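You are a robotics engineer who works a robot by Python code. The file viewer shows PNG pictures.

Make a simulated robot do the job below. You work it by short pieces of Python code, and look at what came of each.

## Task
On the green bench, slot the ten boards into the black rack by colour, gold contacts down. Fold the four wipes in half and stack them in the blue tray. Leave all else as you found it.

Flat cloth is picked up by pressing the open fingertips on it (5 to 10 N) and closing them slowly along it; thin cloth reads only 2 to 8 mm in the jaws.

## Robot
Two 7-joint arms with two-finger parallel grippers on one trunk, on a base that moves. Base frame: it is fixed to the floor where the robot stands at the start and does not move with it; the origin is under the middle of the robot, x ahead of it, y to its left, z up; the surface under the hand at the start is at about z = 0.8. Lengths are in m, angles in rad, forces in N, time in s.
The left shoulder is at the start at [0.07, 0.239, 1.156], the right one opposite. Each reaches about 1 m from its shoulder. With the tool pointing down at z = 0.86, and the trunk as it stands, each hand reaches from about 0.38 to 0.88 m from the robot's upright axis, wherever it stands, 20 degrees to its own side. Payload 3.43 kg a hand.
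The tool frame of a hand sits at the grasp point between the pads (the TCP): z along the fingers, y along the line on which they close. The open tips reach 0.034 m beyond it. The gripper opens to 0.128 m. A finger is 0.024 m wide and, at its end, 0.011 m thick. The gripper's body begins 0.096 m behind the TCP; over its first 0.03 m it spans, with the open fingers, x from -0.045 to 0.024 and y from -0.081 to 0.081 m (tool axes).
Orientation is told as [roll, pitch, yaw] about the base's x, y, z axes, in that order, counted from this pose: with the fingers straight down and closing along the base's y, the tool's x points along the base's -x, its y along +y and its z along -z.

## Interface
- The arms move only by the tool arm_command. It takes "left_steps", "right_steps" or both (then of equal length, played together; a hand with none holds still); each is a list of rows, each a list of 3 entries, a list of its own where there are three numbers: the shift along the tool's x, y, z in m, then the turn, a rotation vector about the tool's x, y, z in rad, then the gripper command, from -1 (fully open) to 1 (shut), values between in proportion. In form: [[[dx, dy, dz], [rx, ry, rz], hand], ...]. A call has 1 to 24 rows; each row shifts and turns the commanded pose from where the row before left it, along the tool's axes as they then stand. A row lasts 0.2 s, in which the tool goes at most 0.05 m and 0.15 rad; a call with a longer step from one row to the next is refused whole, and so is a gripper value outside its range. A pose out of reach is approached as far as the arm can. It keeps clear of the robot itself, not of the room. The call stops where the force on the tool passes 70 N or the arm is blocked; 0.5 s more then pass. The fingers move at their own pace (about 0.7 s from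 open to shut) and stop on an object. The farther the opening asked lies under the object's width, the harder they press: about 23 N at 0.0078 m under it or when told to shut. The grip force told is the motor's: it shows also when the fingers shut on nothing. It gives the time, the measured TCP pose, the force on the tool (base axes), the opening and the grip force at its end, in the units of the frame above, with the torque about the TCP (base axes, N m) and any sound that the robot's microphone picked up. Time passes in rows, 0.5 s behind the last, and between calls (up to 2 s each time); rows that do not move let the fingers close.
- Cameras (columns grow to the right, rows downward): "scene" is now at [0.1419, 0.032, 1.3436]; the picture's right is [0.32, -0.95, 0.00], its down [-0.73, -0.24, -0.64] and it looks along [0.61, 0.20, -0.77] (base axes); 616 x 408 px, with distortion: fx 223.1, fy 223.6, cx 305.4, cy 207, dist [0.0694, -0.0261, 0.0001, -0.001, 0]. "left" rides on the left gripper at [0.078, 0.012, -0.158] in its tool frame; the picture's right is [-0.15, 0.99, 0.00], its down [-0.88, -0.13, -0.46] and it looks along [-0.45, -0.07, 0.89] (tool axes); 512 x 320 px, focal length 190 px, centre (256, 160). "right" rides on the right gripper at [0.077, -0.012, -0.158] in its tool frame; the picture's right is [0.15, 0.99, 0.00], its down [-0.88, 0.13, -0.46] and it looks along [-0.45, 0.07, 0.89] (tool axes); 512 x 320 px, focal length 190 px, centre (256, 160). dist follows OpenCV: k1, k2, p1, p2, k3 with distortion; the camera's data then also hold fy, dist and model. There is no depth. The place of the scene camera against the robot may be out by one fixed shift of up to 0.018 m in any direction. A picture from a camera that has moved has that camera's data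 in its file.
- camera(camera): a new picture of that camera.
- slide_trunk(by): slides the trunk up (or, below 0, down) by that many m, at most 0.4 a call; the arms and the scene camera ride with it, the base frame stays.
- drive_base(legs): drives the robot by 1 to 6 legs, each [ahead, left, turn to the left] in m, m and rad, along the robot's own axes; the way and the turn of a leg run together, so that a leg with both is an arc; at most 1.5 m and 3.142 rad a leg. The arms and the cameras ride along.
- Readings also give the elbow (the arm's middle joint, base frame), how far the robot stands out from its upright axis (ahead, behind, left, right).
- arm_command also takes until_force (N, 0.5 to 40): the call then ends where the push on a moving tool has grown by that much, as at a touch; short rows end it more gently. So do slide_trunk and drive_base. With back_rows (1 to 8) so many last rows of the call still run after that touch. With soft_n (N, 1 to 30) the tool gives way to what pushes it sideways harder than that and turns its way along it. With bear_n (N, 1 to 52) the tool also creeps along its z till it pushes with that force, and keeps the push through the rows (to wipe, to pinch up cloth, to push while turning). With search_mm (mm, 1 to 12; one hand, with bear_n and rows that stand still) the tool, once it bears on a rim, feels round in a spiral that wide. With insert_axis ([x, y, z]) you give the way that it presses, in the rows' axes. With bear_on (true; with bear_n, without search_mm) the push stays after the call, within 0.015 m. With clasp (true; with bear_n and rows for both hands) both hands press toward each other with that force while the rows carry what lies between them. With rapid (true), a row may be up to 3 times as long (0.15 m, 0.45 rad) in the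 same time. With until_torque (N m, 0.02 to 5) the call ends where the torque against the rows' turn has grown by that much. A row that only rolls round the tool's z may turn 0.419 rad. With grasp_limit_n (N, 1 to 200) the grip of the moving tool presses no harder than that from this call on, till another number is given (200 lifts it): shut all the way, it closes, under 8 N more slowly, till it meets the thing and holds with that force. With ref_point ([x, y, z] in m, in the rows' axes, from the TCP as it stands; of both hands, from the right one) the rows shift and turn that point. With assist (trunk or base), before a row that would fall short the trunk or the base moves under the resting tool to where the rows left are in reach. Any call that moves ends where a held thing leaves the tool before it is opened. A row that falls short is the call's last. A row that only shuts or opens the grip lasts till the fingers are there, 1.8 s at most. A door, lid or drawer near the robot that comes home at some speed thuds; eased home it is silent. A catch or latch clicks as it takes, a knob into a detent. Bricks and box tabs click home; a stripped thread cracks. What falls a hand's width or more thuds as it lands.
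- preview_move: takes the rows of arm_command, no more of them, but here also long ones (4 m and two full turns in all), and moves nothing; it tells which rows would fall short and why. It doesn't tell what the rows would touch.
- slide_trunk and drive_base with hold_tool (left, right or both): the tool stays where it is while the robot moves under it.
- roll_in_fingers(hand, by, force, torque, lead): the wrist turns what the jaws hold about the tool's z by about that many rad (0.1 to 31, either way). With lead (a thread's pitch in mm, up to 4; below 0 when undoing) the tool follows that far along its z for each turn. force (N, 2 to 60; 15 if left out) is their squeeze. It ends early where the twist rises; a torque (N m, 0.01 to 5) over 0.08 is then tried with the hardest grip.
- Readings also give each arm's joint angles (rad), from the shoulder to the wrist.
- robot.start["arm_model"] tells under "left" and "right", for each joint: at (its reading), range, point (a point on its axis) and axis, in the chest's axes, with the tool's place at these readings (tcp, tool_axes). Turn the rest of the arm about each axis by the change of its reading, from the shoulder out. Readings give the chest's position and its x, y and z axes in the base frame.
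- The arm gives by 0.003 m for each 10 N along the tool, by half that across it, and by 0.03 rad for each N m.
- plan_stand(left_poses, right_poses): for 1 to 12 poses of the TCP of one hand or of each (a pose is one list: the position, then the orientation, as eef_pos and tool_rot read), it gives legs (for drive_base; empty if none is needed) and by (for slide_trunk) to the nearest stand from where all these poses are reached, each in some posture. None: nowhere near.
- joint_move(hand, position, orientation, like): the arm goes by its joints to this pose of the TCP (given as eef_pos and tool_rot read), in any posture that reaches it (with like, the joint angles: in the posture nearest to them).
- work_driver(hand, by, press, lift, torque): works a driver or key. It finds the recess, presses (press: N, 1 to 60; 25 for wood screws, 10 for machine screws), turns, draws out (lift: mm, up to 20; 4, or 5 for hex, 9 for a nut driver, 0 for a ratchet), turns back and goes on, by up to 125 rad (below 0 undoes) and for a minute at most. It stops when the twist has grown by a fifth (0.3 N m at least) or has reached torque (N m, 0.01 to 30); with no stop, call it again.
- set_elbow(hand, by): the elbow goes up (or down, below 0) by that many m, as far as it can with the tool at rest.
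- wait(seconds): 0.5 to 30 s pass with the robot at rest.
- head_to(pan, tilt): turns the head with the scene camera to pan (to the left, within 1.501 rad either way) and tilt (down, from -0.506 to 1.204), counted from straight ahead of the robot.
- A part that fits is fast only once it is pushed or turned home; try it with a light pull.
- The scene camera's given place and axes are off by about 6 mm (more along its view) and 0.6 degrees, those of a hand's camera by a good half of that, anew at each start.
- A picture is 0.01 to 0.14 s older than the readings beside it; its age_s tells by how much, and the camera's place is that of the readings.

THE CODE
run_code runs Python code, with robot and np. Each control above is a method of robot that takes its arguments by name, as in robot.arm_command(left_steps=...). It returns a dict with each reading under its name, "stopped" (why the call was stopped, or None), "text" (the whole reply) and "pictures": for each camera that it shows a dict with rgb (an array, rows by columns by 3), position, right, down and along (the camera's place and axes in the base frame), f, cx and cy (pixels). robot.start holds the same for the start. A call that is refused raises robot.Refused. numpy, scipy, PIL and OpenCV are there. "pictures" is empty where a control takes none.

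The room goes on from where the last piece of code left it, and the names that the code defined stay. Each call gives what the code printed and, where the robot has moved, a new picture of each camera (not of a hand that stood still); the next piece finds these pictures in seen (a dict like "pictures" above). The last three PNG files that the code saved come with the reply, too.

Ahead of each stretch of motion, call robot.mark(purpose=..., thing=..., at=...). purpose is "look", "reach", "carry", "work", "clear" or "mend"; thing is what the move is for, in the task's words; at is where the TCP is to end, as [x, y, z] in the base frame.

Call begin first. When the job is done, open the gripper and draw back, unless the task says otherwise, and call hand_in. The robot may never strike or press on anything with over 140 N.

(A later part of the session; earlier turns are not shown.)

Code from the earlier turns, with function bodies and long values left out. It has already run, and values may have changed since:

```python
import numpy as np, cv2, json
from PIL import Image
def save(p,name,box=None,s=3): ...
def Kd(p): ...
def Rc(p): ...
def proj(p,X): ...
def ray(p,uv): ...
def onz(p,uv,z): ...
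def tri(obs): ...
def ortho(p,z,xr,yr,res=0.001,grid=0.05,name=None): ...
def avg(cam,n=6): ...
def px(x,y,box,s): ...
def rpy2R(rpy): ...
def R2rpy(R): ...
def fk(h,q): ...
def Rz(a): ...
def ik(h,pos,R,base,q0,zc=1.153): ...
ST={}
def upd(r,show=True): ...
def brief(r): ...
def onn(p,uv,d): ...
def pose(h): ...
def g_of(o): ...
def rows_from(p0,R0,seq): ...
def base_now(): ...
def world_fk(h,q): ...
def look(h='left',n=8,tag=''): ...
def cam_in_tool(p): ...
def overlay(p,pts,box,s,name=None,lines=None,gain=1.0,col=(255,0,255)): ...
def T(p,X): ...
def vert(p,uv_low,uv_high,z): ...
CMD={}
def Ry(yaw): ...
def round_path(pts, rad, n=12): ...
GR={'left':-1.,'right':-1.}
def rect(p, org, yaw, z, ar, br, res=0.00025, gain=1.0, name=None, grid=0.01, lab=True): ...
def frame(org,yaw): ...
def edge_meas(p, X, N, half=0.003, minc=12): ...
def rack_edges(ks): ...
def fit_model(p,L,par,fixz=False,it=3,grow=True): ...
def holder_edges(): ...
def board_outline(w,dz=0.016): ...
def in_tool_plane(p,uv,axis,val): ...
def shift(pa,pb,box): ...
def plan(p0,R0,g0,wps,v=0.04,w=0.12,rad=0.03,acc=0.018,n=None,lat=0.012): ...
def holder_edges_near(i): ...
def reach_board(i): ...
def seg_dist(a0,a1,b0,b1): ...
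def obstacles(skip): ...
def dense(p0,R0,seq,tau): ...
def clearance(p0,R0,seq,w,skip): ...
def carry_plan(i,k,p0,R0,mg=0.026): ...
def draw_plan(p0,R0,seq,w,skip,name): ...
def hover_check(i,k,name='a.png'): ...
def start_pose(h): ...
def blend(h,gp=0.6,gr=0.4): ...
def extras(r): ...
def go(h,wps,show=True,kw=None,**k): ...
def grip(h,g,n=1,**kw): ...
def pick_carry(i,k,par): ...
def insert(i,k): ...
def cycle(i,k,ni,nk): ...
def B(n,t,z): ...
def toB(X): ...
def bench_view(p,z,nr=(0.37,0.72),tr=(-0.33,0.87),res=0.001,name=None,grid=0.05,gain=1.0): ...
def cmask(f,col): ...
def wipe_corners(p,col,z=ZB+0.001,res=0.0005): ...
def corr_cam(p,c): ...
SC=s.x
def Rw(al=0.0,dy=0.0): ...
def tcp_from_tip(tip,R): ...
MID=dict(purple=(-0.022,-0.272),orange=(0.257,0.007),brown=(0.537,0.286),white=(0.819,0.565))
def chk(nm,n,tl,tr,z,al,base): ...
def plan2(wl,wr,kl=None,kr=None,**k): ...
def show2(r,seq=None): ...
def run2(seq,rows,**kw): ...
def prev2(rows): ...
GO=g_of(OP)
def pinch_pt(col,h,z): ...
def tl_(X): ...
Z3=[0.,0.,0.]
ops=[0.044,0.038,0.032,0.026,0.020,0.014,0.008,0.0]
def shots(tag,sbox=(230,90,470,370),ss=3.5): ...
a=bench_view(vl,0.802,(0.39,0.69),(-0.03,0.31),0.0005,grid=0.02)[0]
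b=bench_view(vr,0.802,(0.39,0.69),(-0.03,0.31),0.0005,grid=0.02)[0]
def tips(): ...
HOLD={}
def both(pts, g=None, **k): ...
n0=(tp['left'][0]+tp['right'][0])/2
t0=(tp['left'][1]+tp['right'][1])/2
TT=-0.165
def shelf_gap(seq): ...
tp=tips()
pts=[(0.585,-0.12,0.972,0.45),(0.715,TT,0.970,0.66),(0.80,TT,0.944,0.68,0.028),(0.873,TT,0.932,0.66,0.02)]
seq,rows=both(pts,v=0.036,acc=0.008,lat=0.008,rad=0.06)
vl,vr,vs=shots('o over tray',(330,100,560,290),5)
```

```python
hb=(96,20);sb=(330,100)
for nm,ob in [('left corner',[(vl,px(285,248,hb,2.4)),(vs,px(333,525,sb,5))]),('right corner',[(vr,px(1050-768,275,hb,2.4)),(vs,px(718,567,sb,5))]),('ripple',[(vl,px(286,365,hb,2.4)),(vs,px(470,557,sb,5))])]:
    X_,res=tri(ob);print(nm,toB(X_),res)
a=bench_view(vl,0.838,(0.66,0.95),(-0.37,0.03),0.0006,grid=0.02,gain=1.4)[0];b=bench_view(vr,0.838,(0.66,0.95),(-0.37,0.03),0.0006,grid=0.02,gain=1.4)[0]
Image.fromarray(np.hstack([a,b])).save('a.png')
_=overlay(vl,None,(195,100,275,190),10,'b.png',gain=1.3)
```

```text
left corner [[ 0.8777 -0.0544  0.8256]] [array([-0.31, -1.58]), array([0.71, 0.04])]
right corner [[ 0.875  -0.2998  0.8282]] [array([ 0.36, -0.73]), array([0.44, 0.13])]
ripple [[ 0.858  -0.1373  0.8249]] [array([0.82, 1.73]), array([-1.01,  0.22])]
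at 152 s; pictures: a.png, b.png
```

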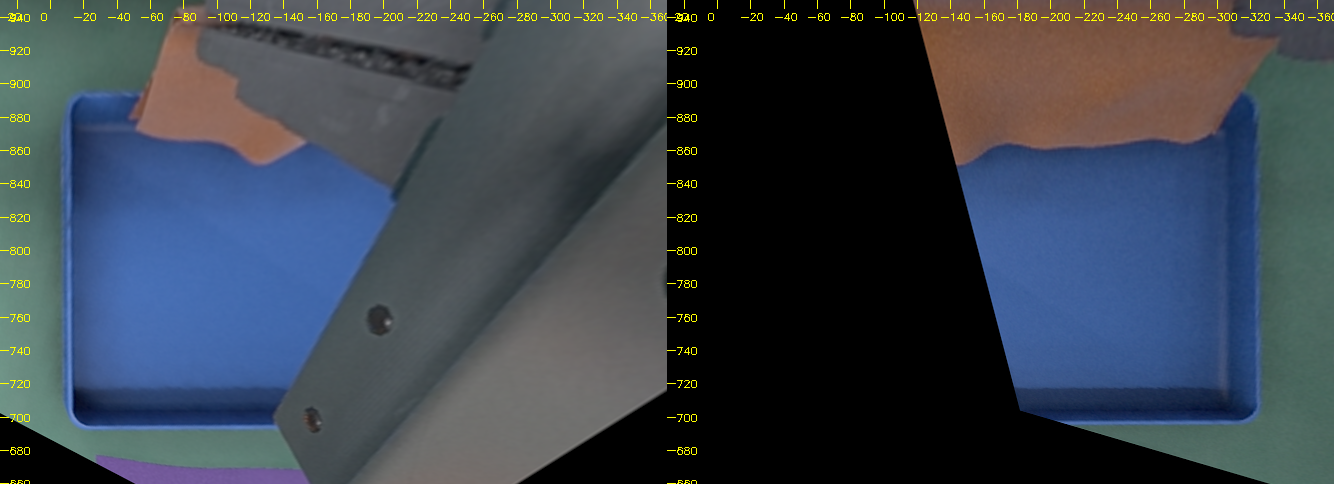

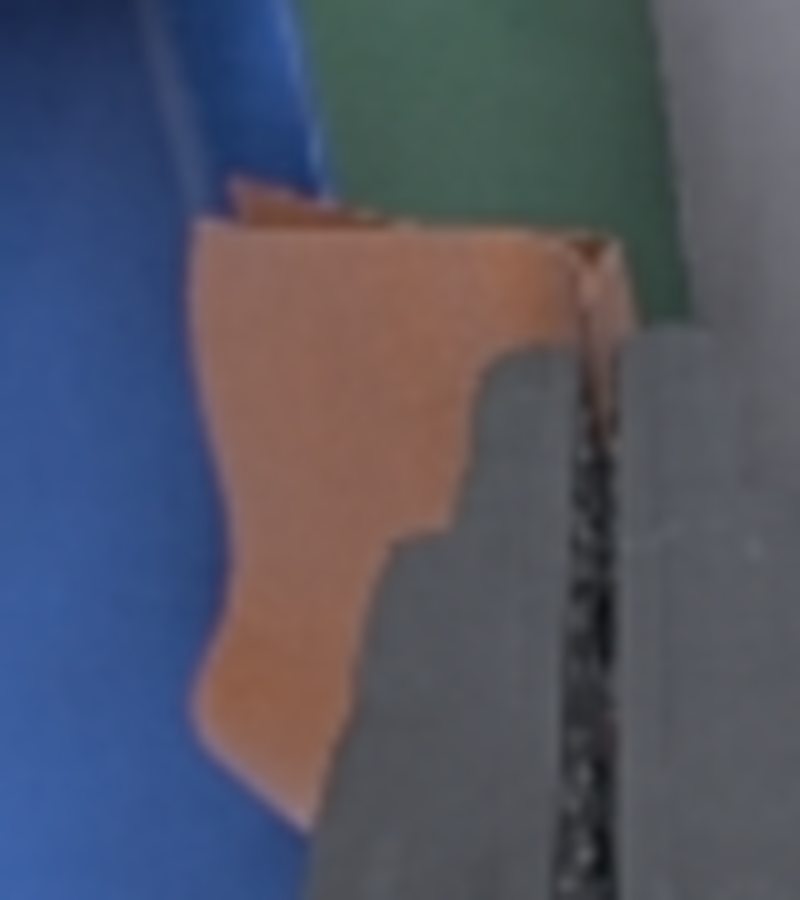

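```python
CMD['left']=(pose('left')[0],Rw(0.66));CMD['right']=(pose('right')[0],Rw(0.66))
tp=tips();HOLD.update(half=(tp['left'][1]-tp['right'][1])/2-0.0002,dn=0.001)
TT=-0.162
pts=[(0.875,TT,0.914,0.66),(0.856,TT,0.906,0.64),(0.826,TT,0.890,0.60)]
seq,rows=both(pts,v=0.012,acc=0.006,lat=0.006,rad=0.008)
robot.mark(purpose='carry',thing='lay orange wipe in blue tray',at=[float(x) for x in tcp_from_tip(B(0.76,TT+HOLD['half'],0.815),Rw(0.45))])
r=run2(seq,rows)
vl,vr,vs=shots('o half laid',(330,130,560,290),5)
```

```text
rows 8 t 153.9 stop None {}
  left tip ntz [ 0.8277 -0.0582  0.8896] rot [0.6, -0.007, -1.447] F [0.0, -2.9, 0.0] o 0.0022 g 14.7 err [ 0.7  0.4 -0.4]
  right tip ntz [ 0.8252 -0.2662  0.8899] rot [0.604, -0.005, -1.442] F [0.5, 1.7, -0.7] o 0.0022 g 21.0 err [ 0.2 -0.2 -0.2]
at 154 s; pictures: scene, right, left, a.png, b.png
```

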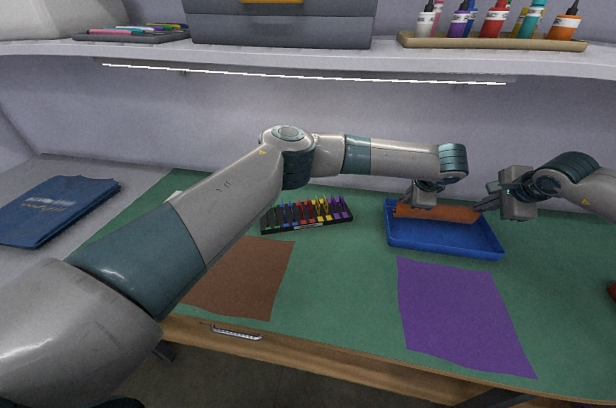

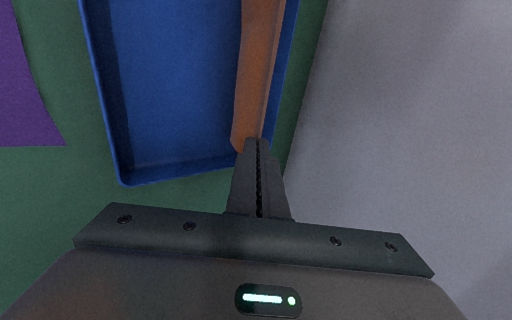

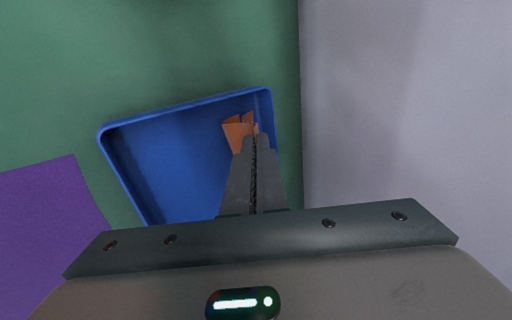

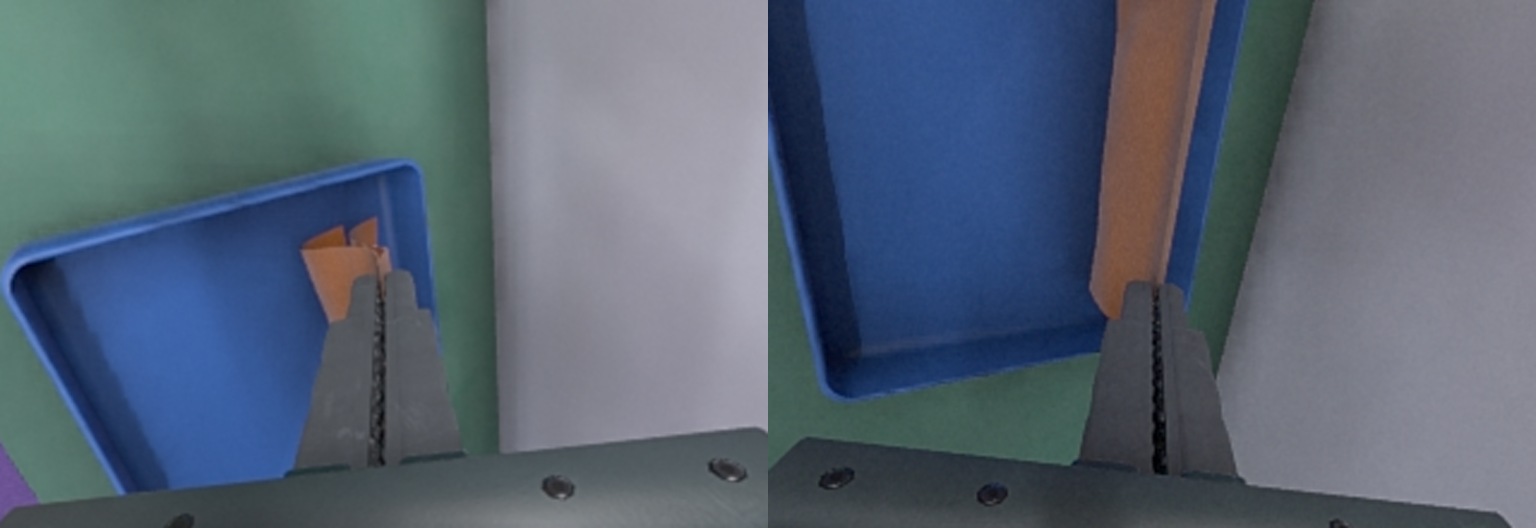

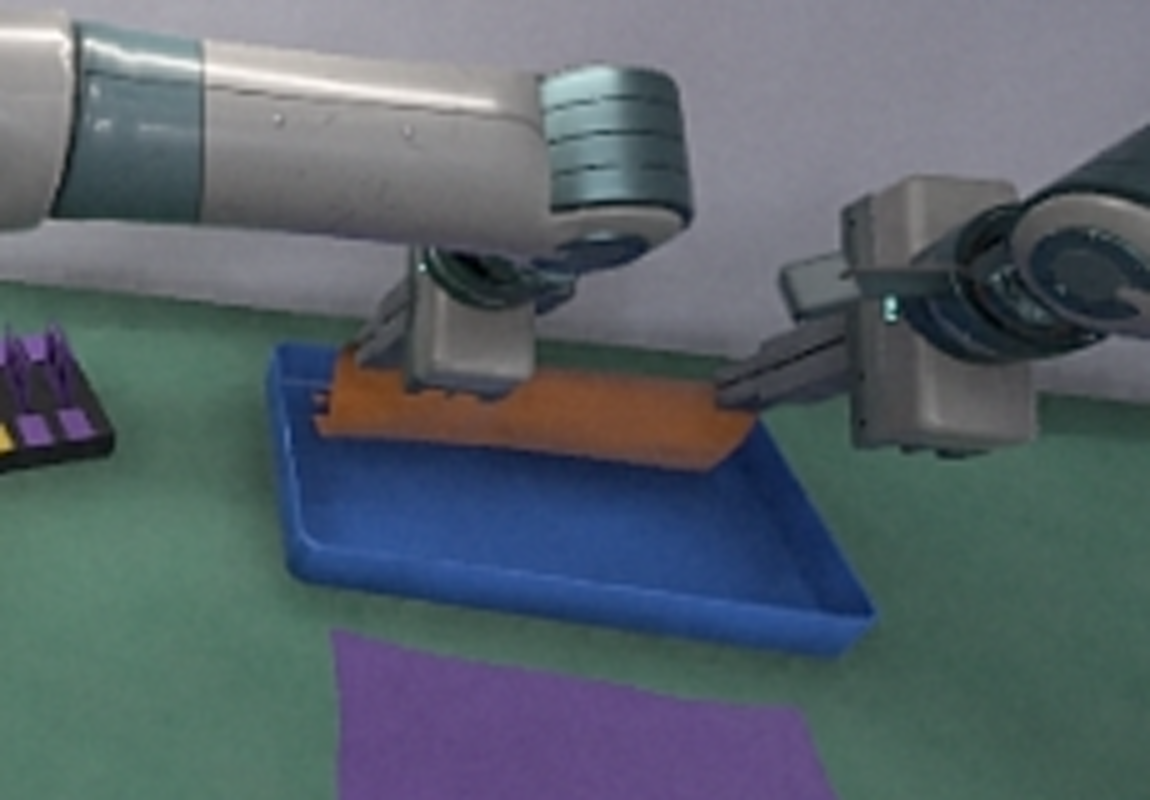

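```python
print(toB(onz(vl,[px(344,228,hb,2.4),px(376,218,hb,2.4)],0.806)))
pts=[(0.788,TT,0.860,0.54),(0.762,TT,0.830,0.48),(0.754,TT,0.815,0.45)]
seq,rows=both(pts,v=0.015,acc=0.006,lat=0.006,rad=0.015)
r=run2(seq,rows)
vl,vr,vs=shots('o laid',(330,130,560,290),5)
a=bench_view(vl,0.806,(0.66,0.95),(-0.37,0.03),0.0006,grid=0.02,gain=1.4)[0];b=bench_view(vr,0.806,(0.66,0.95),(-0.37,0.03),0.0006,grid=0.02,gain=1.4)[0]
Image.fromarray(np.hstack([a,b])).save('c.png')
```

```text
[[ 0.8569 -0.045   0.806 ]
 [ 0.8807 -0.0449  0.806 ]]
rows 9 t 157.5 stop None {}
  left tip ntz [ 0.7557 -0.0565  0.8155] rot [0.452, -0.005, -1.445] F [-0.2, -2.4, 0.1] o 0.0022 g 14.0 err [0.4 1.9 0.5]
  right tip ntz [ 0.7541 -0.2645  0.815 ] rot [0.457, -0.005, -1.443] F [0.0, 1.6, -0.1] o 0.0022 g 20.7 err [ 0.7  1.6 -0.1]
at 158 s; pictures: scene, right, left, a.png, b.png, c.png
```

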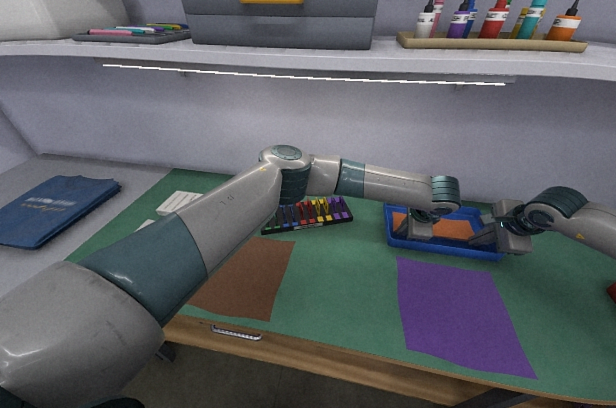

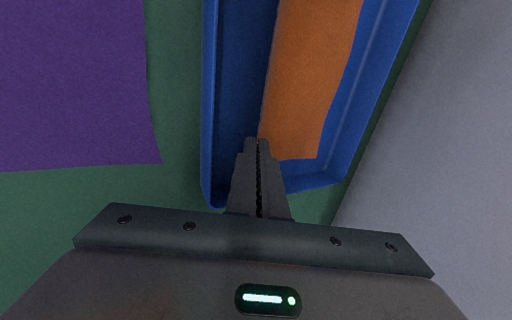

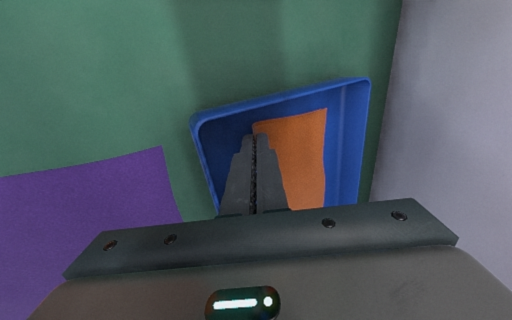

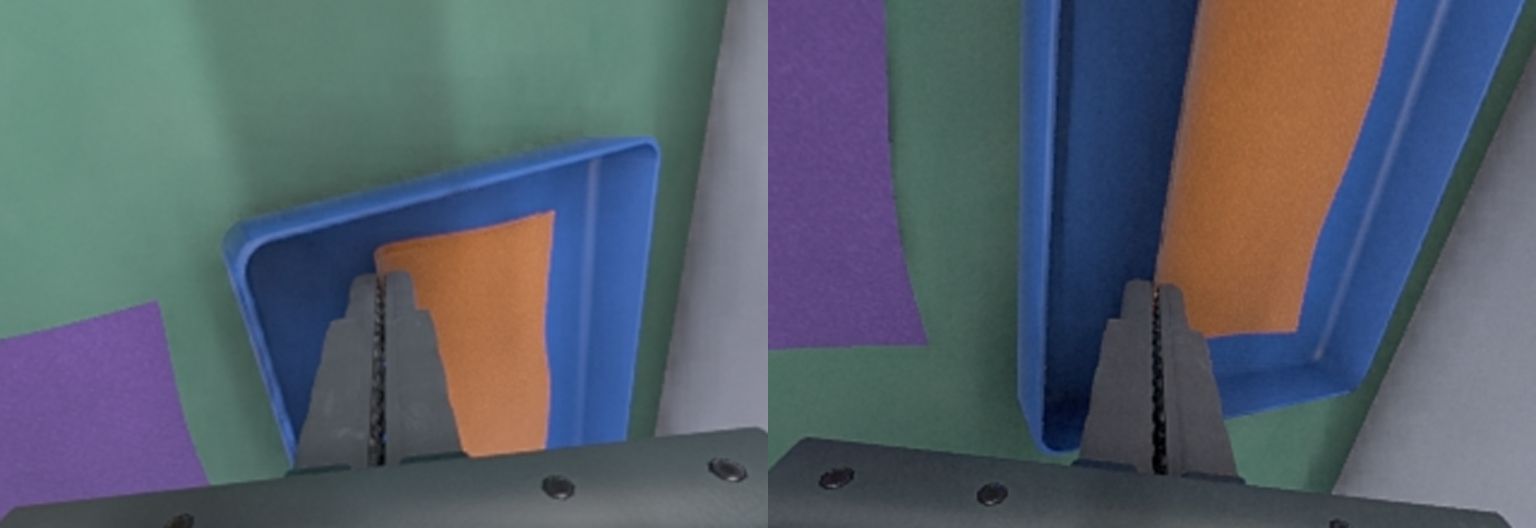

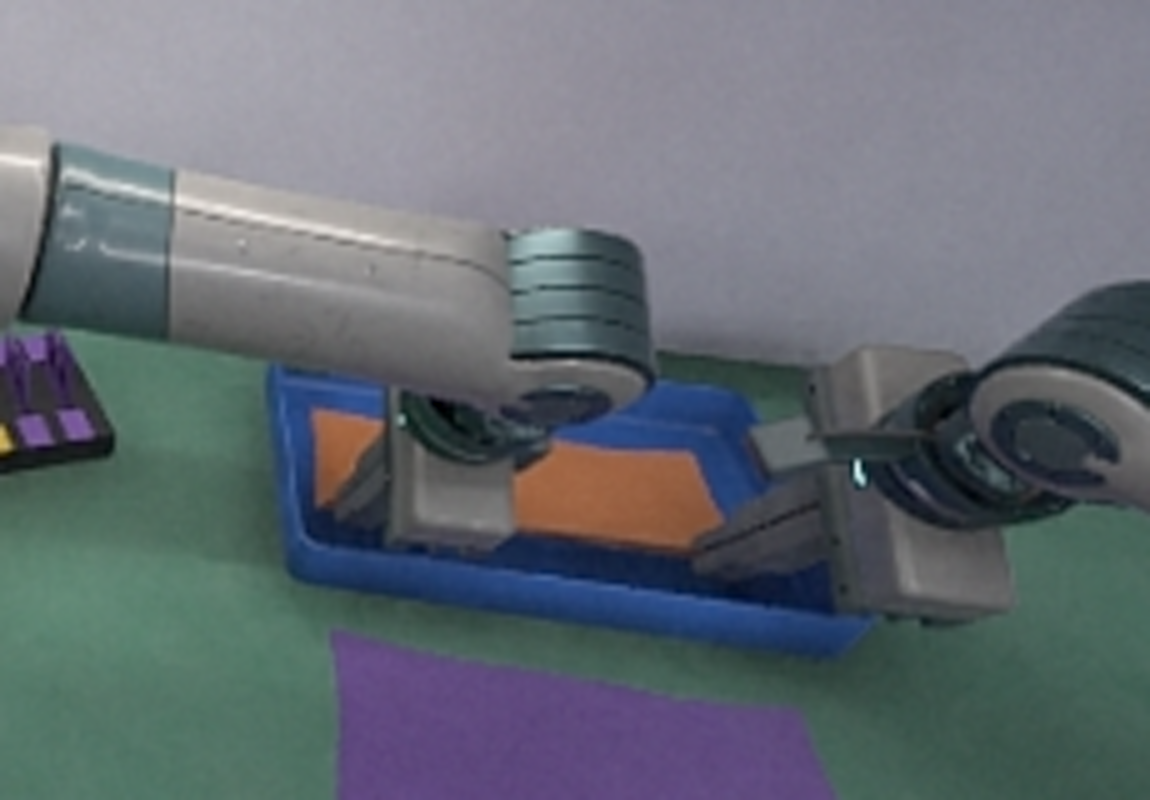

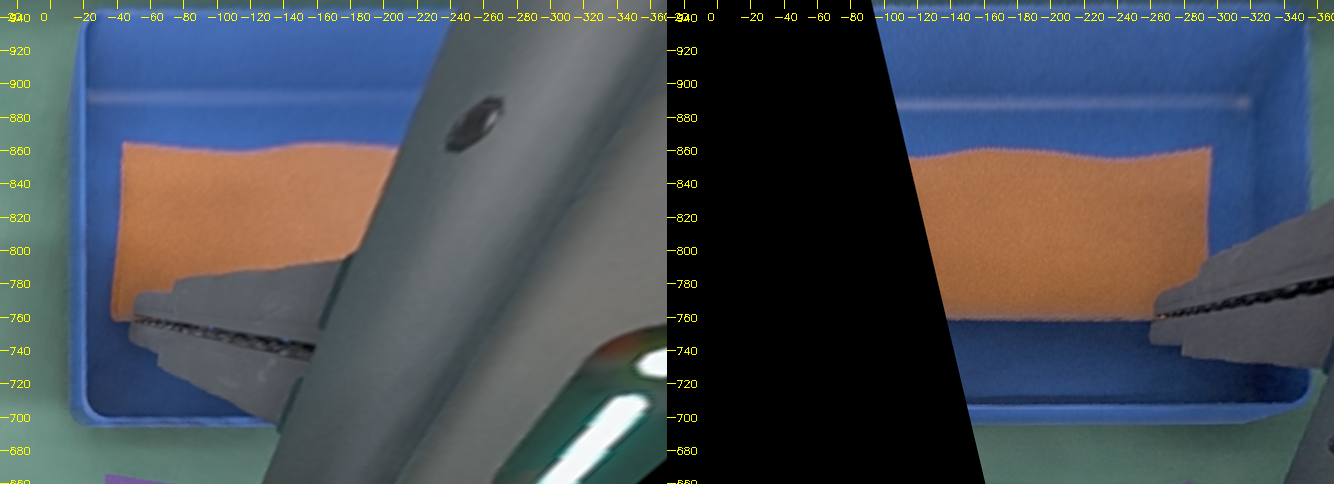

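```python
G20=g_of(0.02)
def release_and_go(col,zt=0.812):
    tp=tips();n0=(tp['left'][0]+tp['right'][0])/2;z0=(tp['left'][2]+tp['right'][2])/2
    robot.mark(purpose='clear',thing='wipe in blue tray',at=[float(x) for x in pose('left')[0]-pose('left')[1][:,2]*0.06])
    r=upd(robot.arm_command(left_steps=[[Z3,Z3,G20]],right_steps=[[Z3,Z3,G20]]),False);GR.update(left=G20,right=G20);blend('left');blend('right');show2(r)
    W={}
    for h in('left','right'):
        p,R=start_pose(h);t=tp[h][1];up=(0.885-z0)/np.cos(0.45)
        tg=pinch_pt(col,h,zt);tt=toB(tg)[0][1]
        W[h]=[(p-R[:,2]*up,R,G20,0.022),(tcp_from_tip(B(0.62,t+0.6*(tt-t),0.885),Rw(0.15)),Rw(0.15),GO),(tg+[0,0,0.025],Rw(0),GO),(tg,Rw(0),GO,0.015)]
    seq,rows=plan2(W['left'],W['right'],v=0.042,rad=0.025,acc=0.014)
    robot.mark(purpose='reach',thing=col+' wipe',at=[float(x) for x in pinch_pt(col,'left',0.801)])
    return run2(seq,rows)
NM={'left':0.5395,'right':0.5325}
MID['purple']=(-0.022,-0.274)
r=release_and_go('purple')
def hover_view(col):
    vl=look('left',4,col+' hover');vr=look('right',4,col+' hover');vs=corr_cam(look('scene',4,col+' hover'),SC)
    tc=sum(MID[col])/2
    a=bench_view(vl,0.803,(0.39,0.69),(tc-0.17,tc+0.17),0.0005,grid=0.02)[0];b=bench_view(vr,0.803,(0.39,0.69),(tc-0.17,tc+0.17),0.0005,grid=0.02)[0]
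    Image.fromarray(np.hstack([a,b])).save('a.png');return vl,vr,vs
vl,vr,vs=hover_view('purple')
a=bench_view(vl,0.806,(0.66,0.95),(-0.37,0.03),0.0006,grid=0.02,gain=1.4)[0];b=bench_view(vr,0.806,(0.66,0.95),(-0.37,0.03),0.0006,grid=0.02,gain=1.4)[0]
Image.fromarray(np.hstack([a,b])).save('c.png')
```

```text
t 158.3 stop None {'left_mean force': [-0.31, -1.63, -0.04], 'right_mean force': [0.12, 0.28, -0.32]}
  left tip ntz [ 0.7551 -0.0557  0.8151] rot [0.45, -0.003, -1.445] F [-0.5, -1.2, 0.1] o 0.0202 g 0.0 
  right tip ntz [ 0.7542 -0.2656  0.8154] rot [0.457, -0.004, -1.443] F [0.1, -0.2, -0.2] o 0.0202 g 0.1 
rows 13 t 161.7 stop None {}
  left tip ntz [ 0.5398 -0.0431  0.8118] rot [0.002, -0.002, -1.447] F [-0.2, 0.1, 0.6] o 0.0504 g 0.0 err [ 0.1  1.  -0.2]
  right tip ntz [ 0.5327 -0.2511  0.8121] rot [0.005, -0.002, -1.445] F [0.1, -0.2, -0.3] o 0.0497 g 0.1 err [-0.1  1.   0.1]
at 162 s; pictures: scene, right, left, a.png, c.png
```

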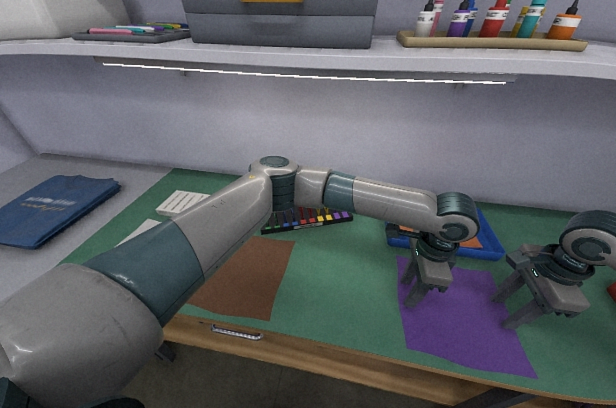

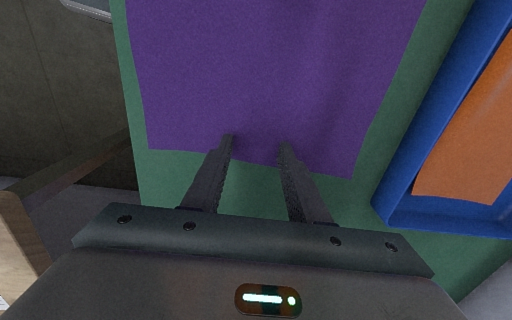

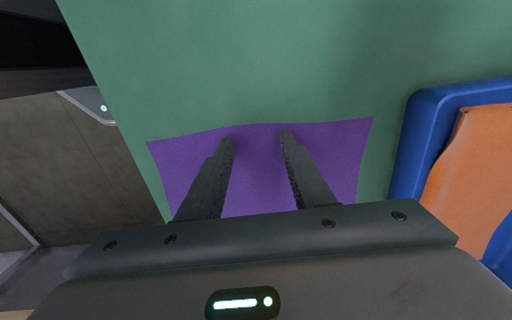

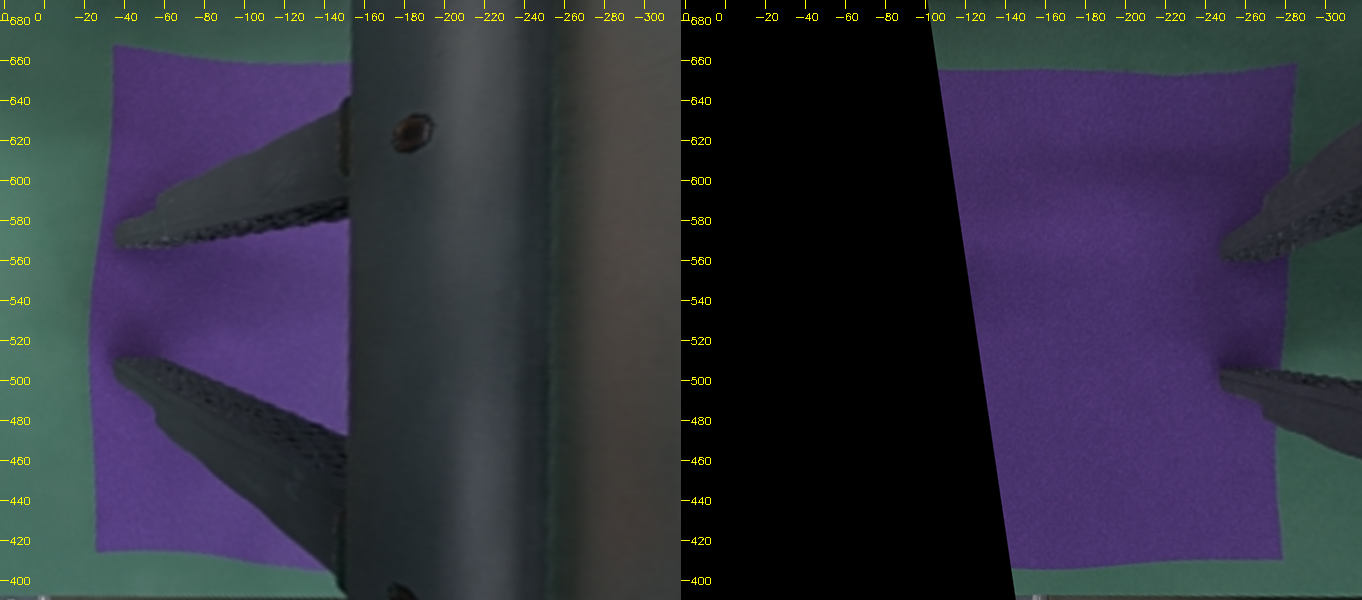

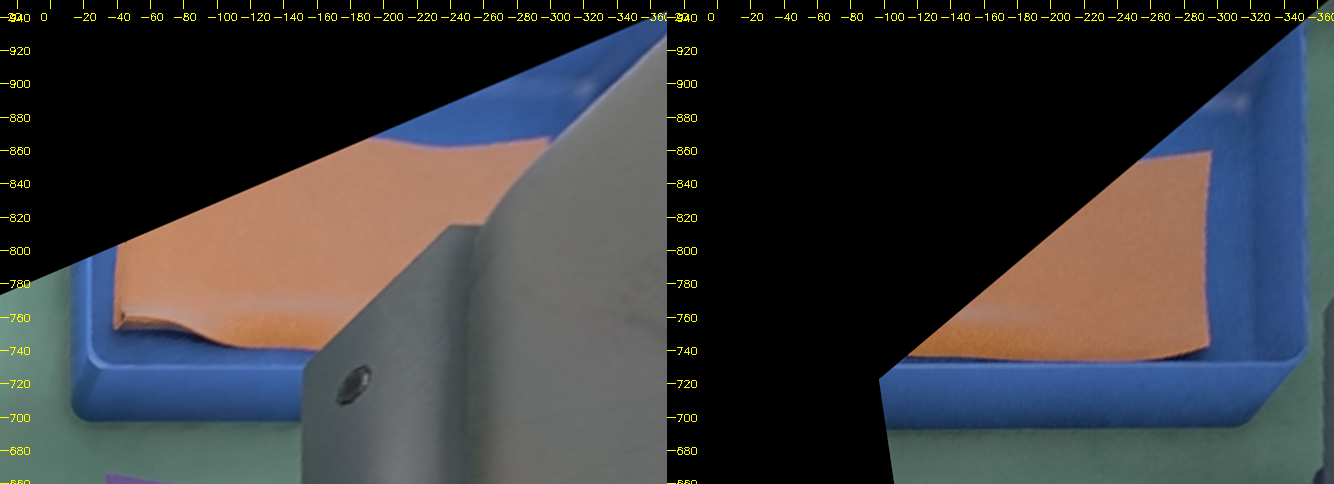

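```python
vl=look('left',12,'purple hover b');vr=look('right',12,'purple hover b');vs=corr_cam(look('scene',10,'purple hover b'),SC)
_=overlay(vl,None,(400,80,512,240),7,'a.png',gain=1.3)
_=overlay(vr,None,(390,20,512,230),5,'b.png',gain=1.3)
_=overlay(vs,None,(380,200,510,270),10,'c.png',gain=1.3)
```

```text
at 162 s; pictures: a.png, b.png, c.png
```

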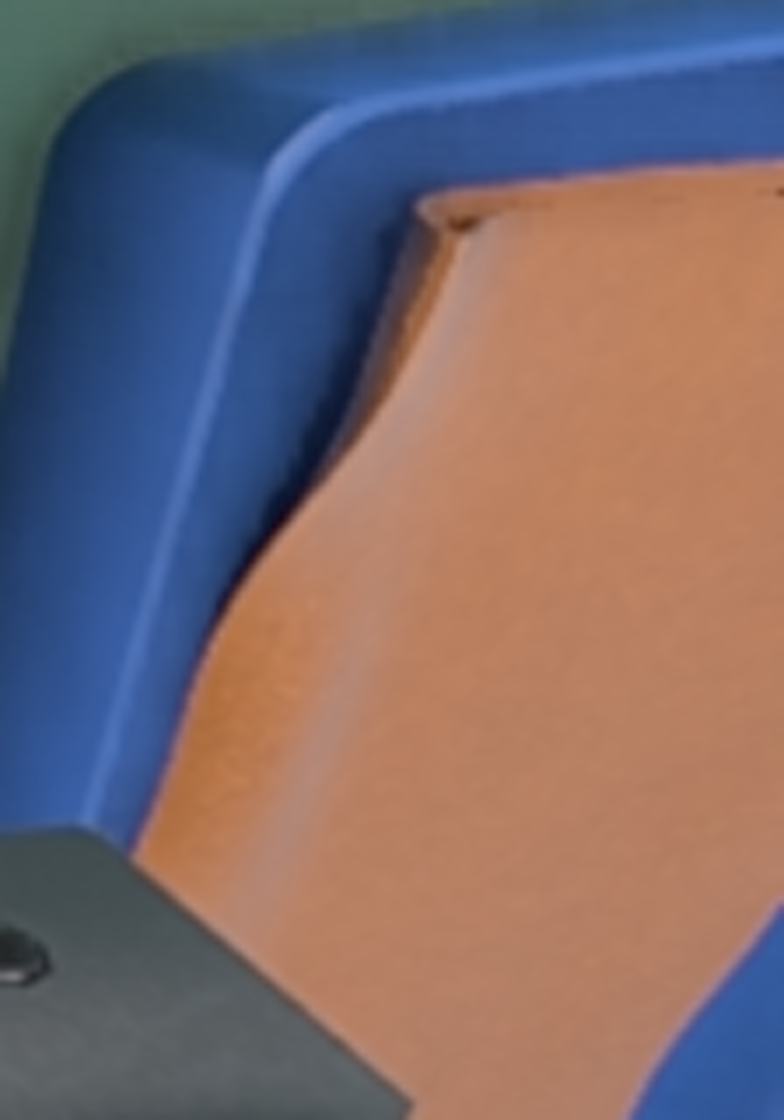

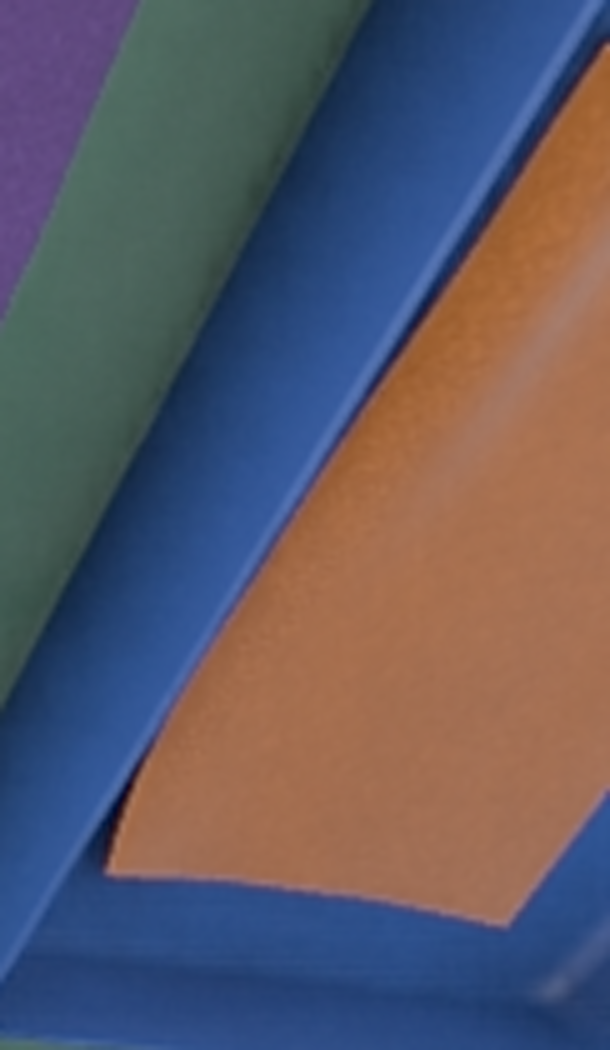

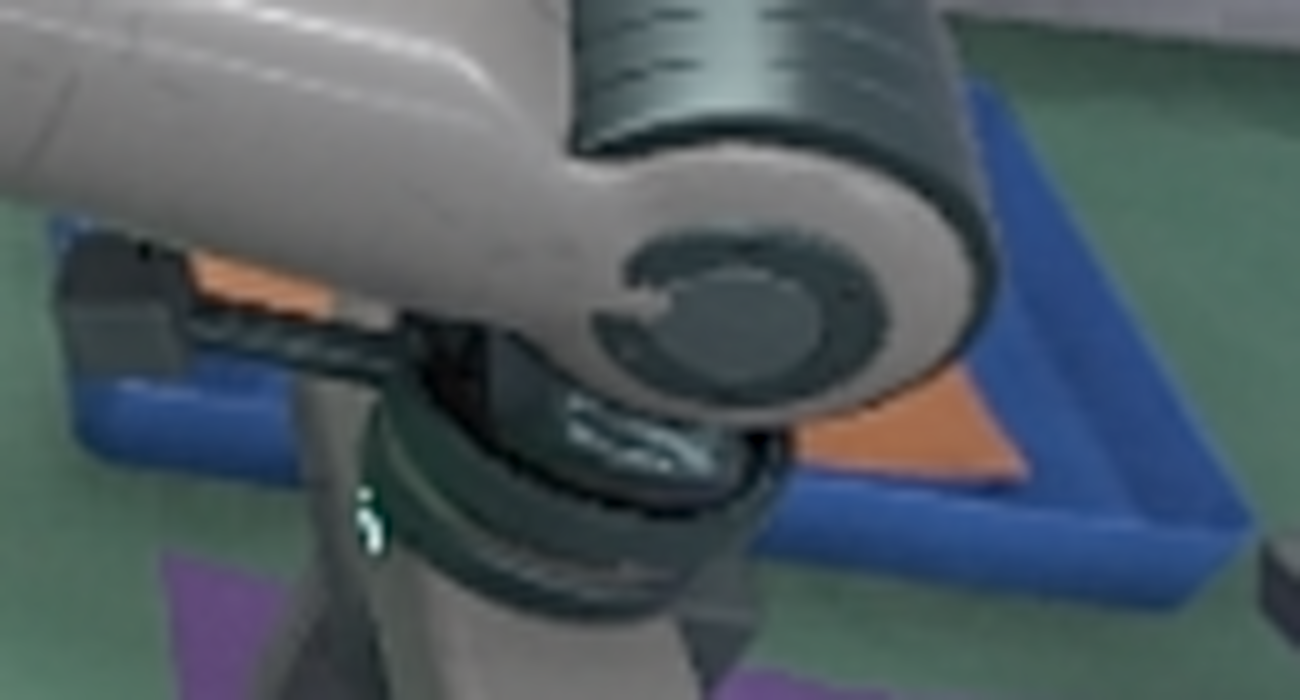

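```python
def pinch(col,dl=(0,0),dr=(0,0)):
    # dl, dr: corrections (n, t)
    robot.mark(purpose='reach',thing=col+' wipe',at=[float(x) for x in pinch_pt(col,'left',0.801)])
    mk=lambda d:[[[d[1],d[0],0.004],Z3,GO],[[0,0,0.002],Z3,GO]]+[[Z3,Z3,GO]]*3
    r=upd(robot.arm_command(left_steps=mk(dl),right_steps=mk(dr),bear_n=7),False);show2(r)
    if r['stopped'] or min(r['left_contact_force'][2],r['right_contact_force'][2])<4.5: print('not pressing yet');return False
    robot.mark(purpose='work',thing='pinch %s wipe along its middle'%col,at=ST['left_eef_pos'])
    rows=[[Z3,Z3,g_of(o)] for o in ops]
    r=upd(robot.arm_command(left_steps=rows,right_steps=rows,bear_n=7),False);show2(r);GR.update(left=1.,right=1.)
    CMD.clear()
    for h in('left','right'): CMD[h]=(pose(h)[0]-[0,0,0.002],Rw(0))
    return True
pinch('purple')
vl,vr,vs=shots('p pinched',(370,220,560,390),5)
```

```text
t 162.9 stop None {'left_mean force': [-0.52, 0.66, 6.28], 'right_mean force': [0.73, -2.82, 6.36]}
  left tip ntz [ 0.5399 -0.0435  0.8013] rot [0.0, -0.002, -1.447] F [-1.1, 1.1, 9.7] o 0.0504 g 0.1 
  right tip ntz [ 0.5327 -0.2515  0.8011] rot [0.002, -0.007, -1.443] F [0.4, -3.5, 9.1] o 0.0497 g 0.1 
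t 170.9 stop None {'left_mean force': [0.9, -0.52, 6.91], 'right_mean force': [-0.61, -1.01, 6.99]}
  left tip ntz [ 0.5402 -0.0438  0.8013] rot [0.003, -0.002, -1.445] F [1.6, -0.7, 7.7] o 0.0022 g 11.1 
  right tip ntz [ 0.5325 -0.251   0.8011] rot [0.0, -0.005, -1.449] F [-0.8, -1.0, 6.7] o 0.0079 g 2.8
at 171 s; pictures: scene, right, left, a.png, b.png
```

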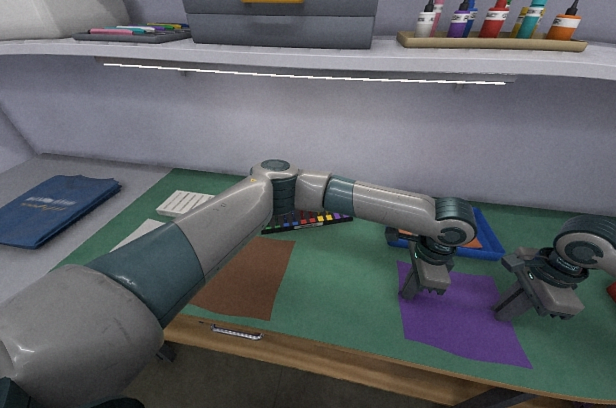

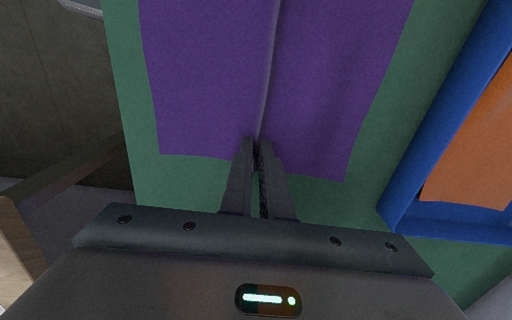

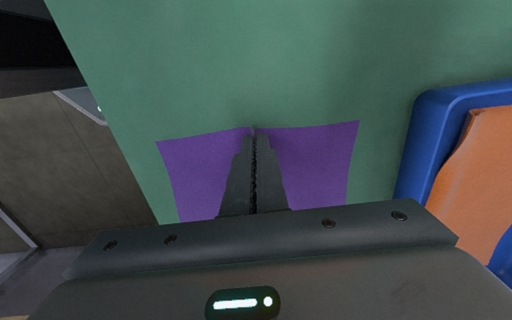

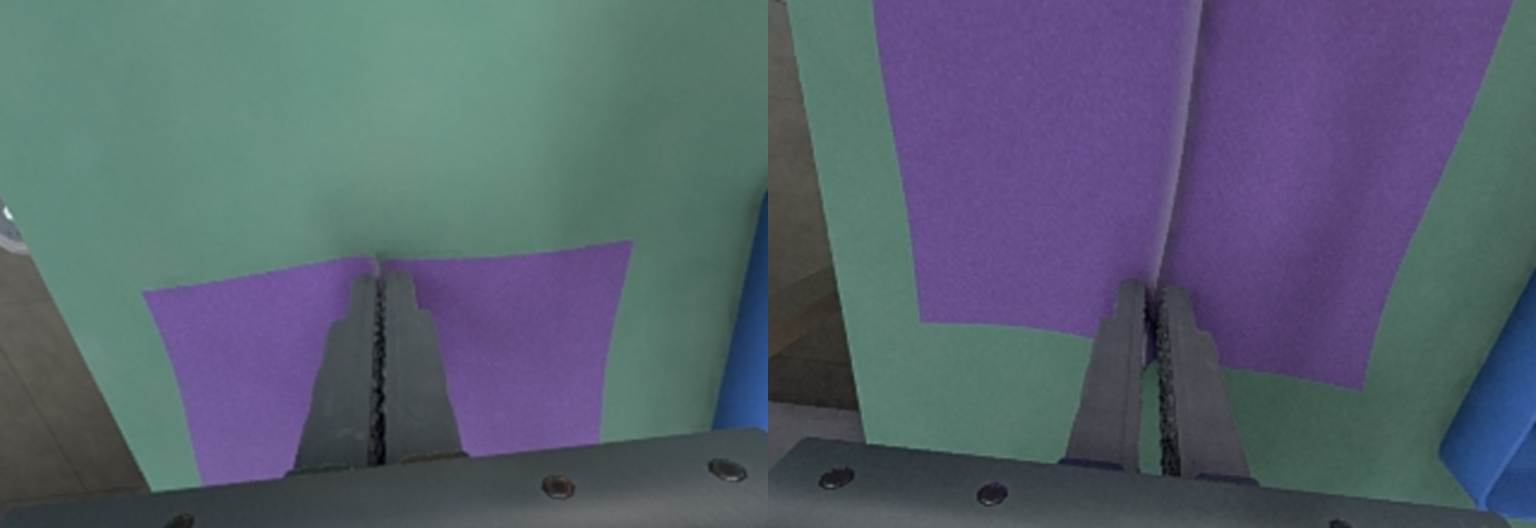

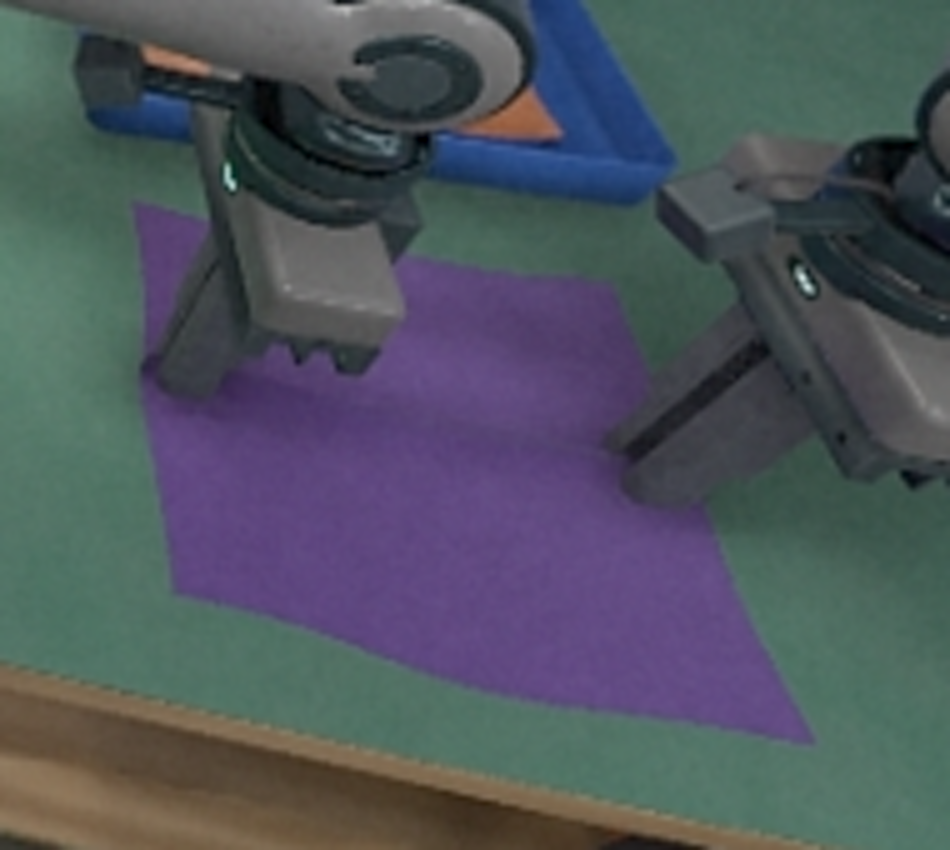

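```python
rows=[[Z3,Z3,1.0]]*2
r=upd(robot.arm_command(left_steps=rows,right_steps=rows),False);show2(r)
```

```text
t 171.4 stop None {'left_mean force': [1.57, -0.94, 8.16], 'right_mean force': [-0.61, -0.99, 6.88]}
  left tip ntz [ 0.5402 -0.0438  0.8013] rot [0.003, -0.002, -1.445] F [1.6, -0.7, 8.3] o 0.0022 g 10.8 
  right tip ntz [ 0.5325 -0.251   0.8011] rot [0.0, -0.005, -1.449] F [-0.7, -1.0, 7.0] o 0.0079 g 2.7
at 171 s; pictures: scene
```

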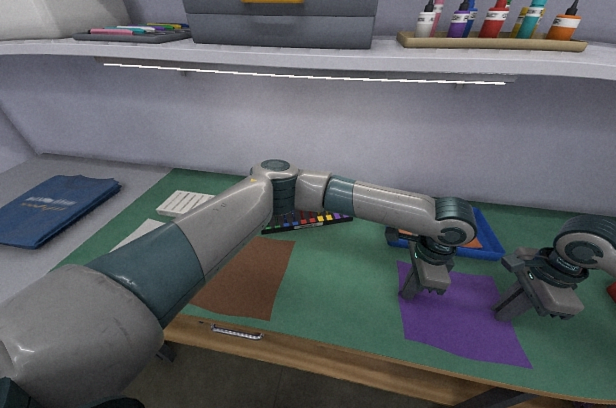

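```python
robot.mark(purpose='mend',thing='right grip on purple wipe',at=ST['right_eef_pos'])
r=upd(robot.arm_command(right_steps=[[Z3,Z3,g_of(0.004)],[Z3,Z3,1.0]]),False);show2(r);print(r['text'][-300:])
```

```text
t 173.4 stop None {'left_mean force': [1.01, -0.42, 8.49], 'right_mean force': [0.02, -0.68, -0.26]}
  left tip ntz [ 0.5403 -0.0438  0.8013] rot [0.003, -0.002, -1.445] F [1.1, -0.3, 8.5] o 0.0022 g 11.2 
  right tip ntz [ 0.5326 -0.2511  0.8014] rot [-0.003, -0.002, -1.449] F [0.1, -0.7, -0.4] o 0.0022 g 23.0 
 [3.665, -2.269]
trunk travel left (down, up): [-0.637, 0.303]
robot x, y, heading: [0.0367, 0.1607, -0.001]
stands out: [0.59, 0.3, 0.3, 0.67]
chest position: [0.0388, 0.1569, 1.1569]
chest axes: [[1.0, -0.0001, -0.0035], [0.0001, 1.0, 0.0018], [0.0035, -0.0018, 1.0]]
head pan, tilt: [0.321, 0.721]
at 173 s; pictures: scene, right
```

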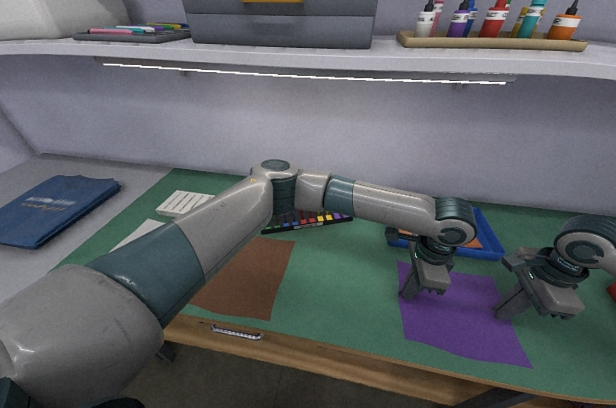

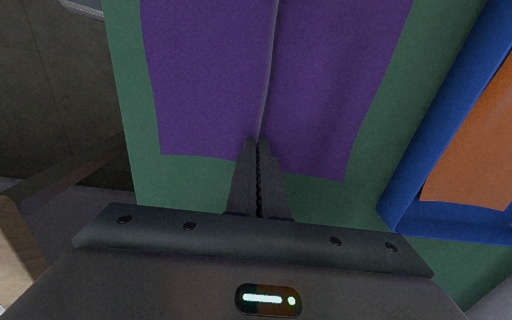

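```python
CMD['right']=(pose('right')[0],Rw(0))
def set_hold(ext=0.0003):
    tp=tips();HOLD.update(half=(tp['left'][1]-tp['right'][1])/2+ext,dn=0.002)
    return (tp['left'][0]+tp['right'][0])/2,(tp['left'][1]+tp['right'][1])/2
n0,t0=set_hold()
zf=0.807
pts=[(n0,t0,0.968,0.12,0.024),(0.715,TT,0.974,0.66,0.03),(0.80,TT,0.948,0.68,0.028),(0.869,TT,zf+0.126,0.66,0.02)]
seq,rows=both(pts,v=0.034,acc=0.008,lat=0.008,rad=[0,0.05,0.05,0.05,0])
print(len(rows['left']),'shelf gap',shelf_gap(seq))
if shelf_gap(seq)>0.025 and len(rows['left'])<=24:
    robot.mark(purpose='carry',thing='purple wipe, folded, to blue tray',at=[float(x) for x in seq['left'][-1][0]])
    r=run2(seq,rows)
    vl,vr,vs=shots('p over tray',(330,100,560,290),5)
```

```text
22 shelf gap 0.033
rows 22 t 178.3 stop None {}
  left tip ntz [ 0.8704 -0.0577  0.9321] rot [0.665, 0.003, -1.442] F [-1.0, -2.6, -0.3] o 0.0022 g 10.9 err [-0.8  0.1 -1. ]
  right tip ntz [ 0.8667 -0.2665  0.93  ] rot [0.663, 0.002, -1.447] F [0.3, 1.2, -0.4] o 0.0022 g 23.4 err [-0.3 -0.5 -3.1]
at 180 s; pictures: scene, right, left, a.png, b.png
```

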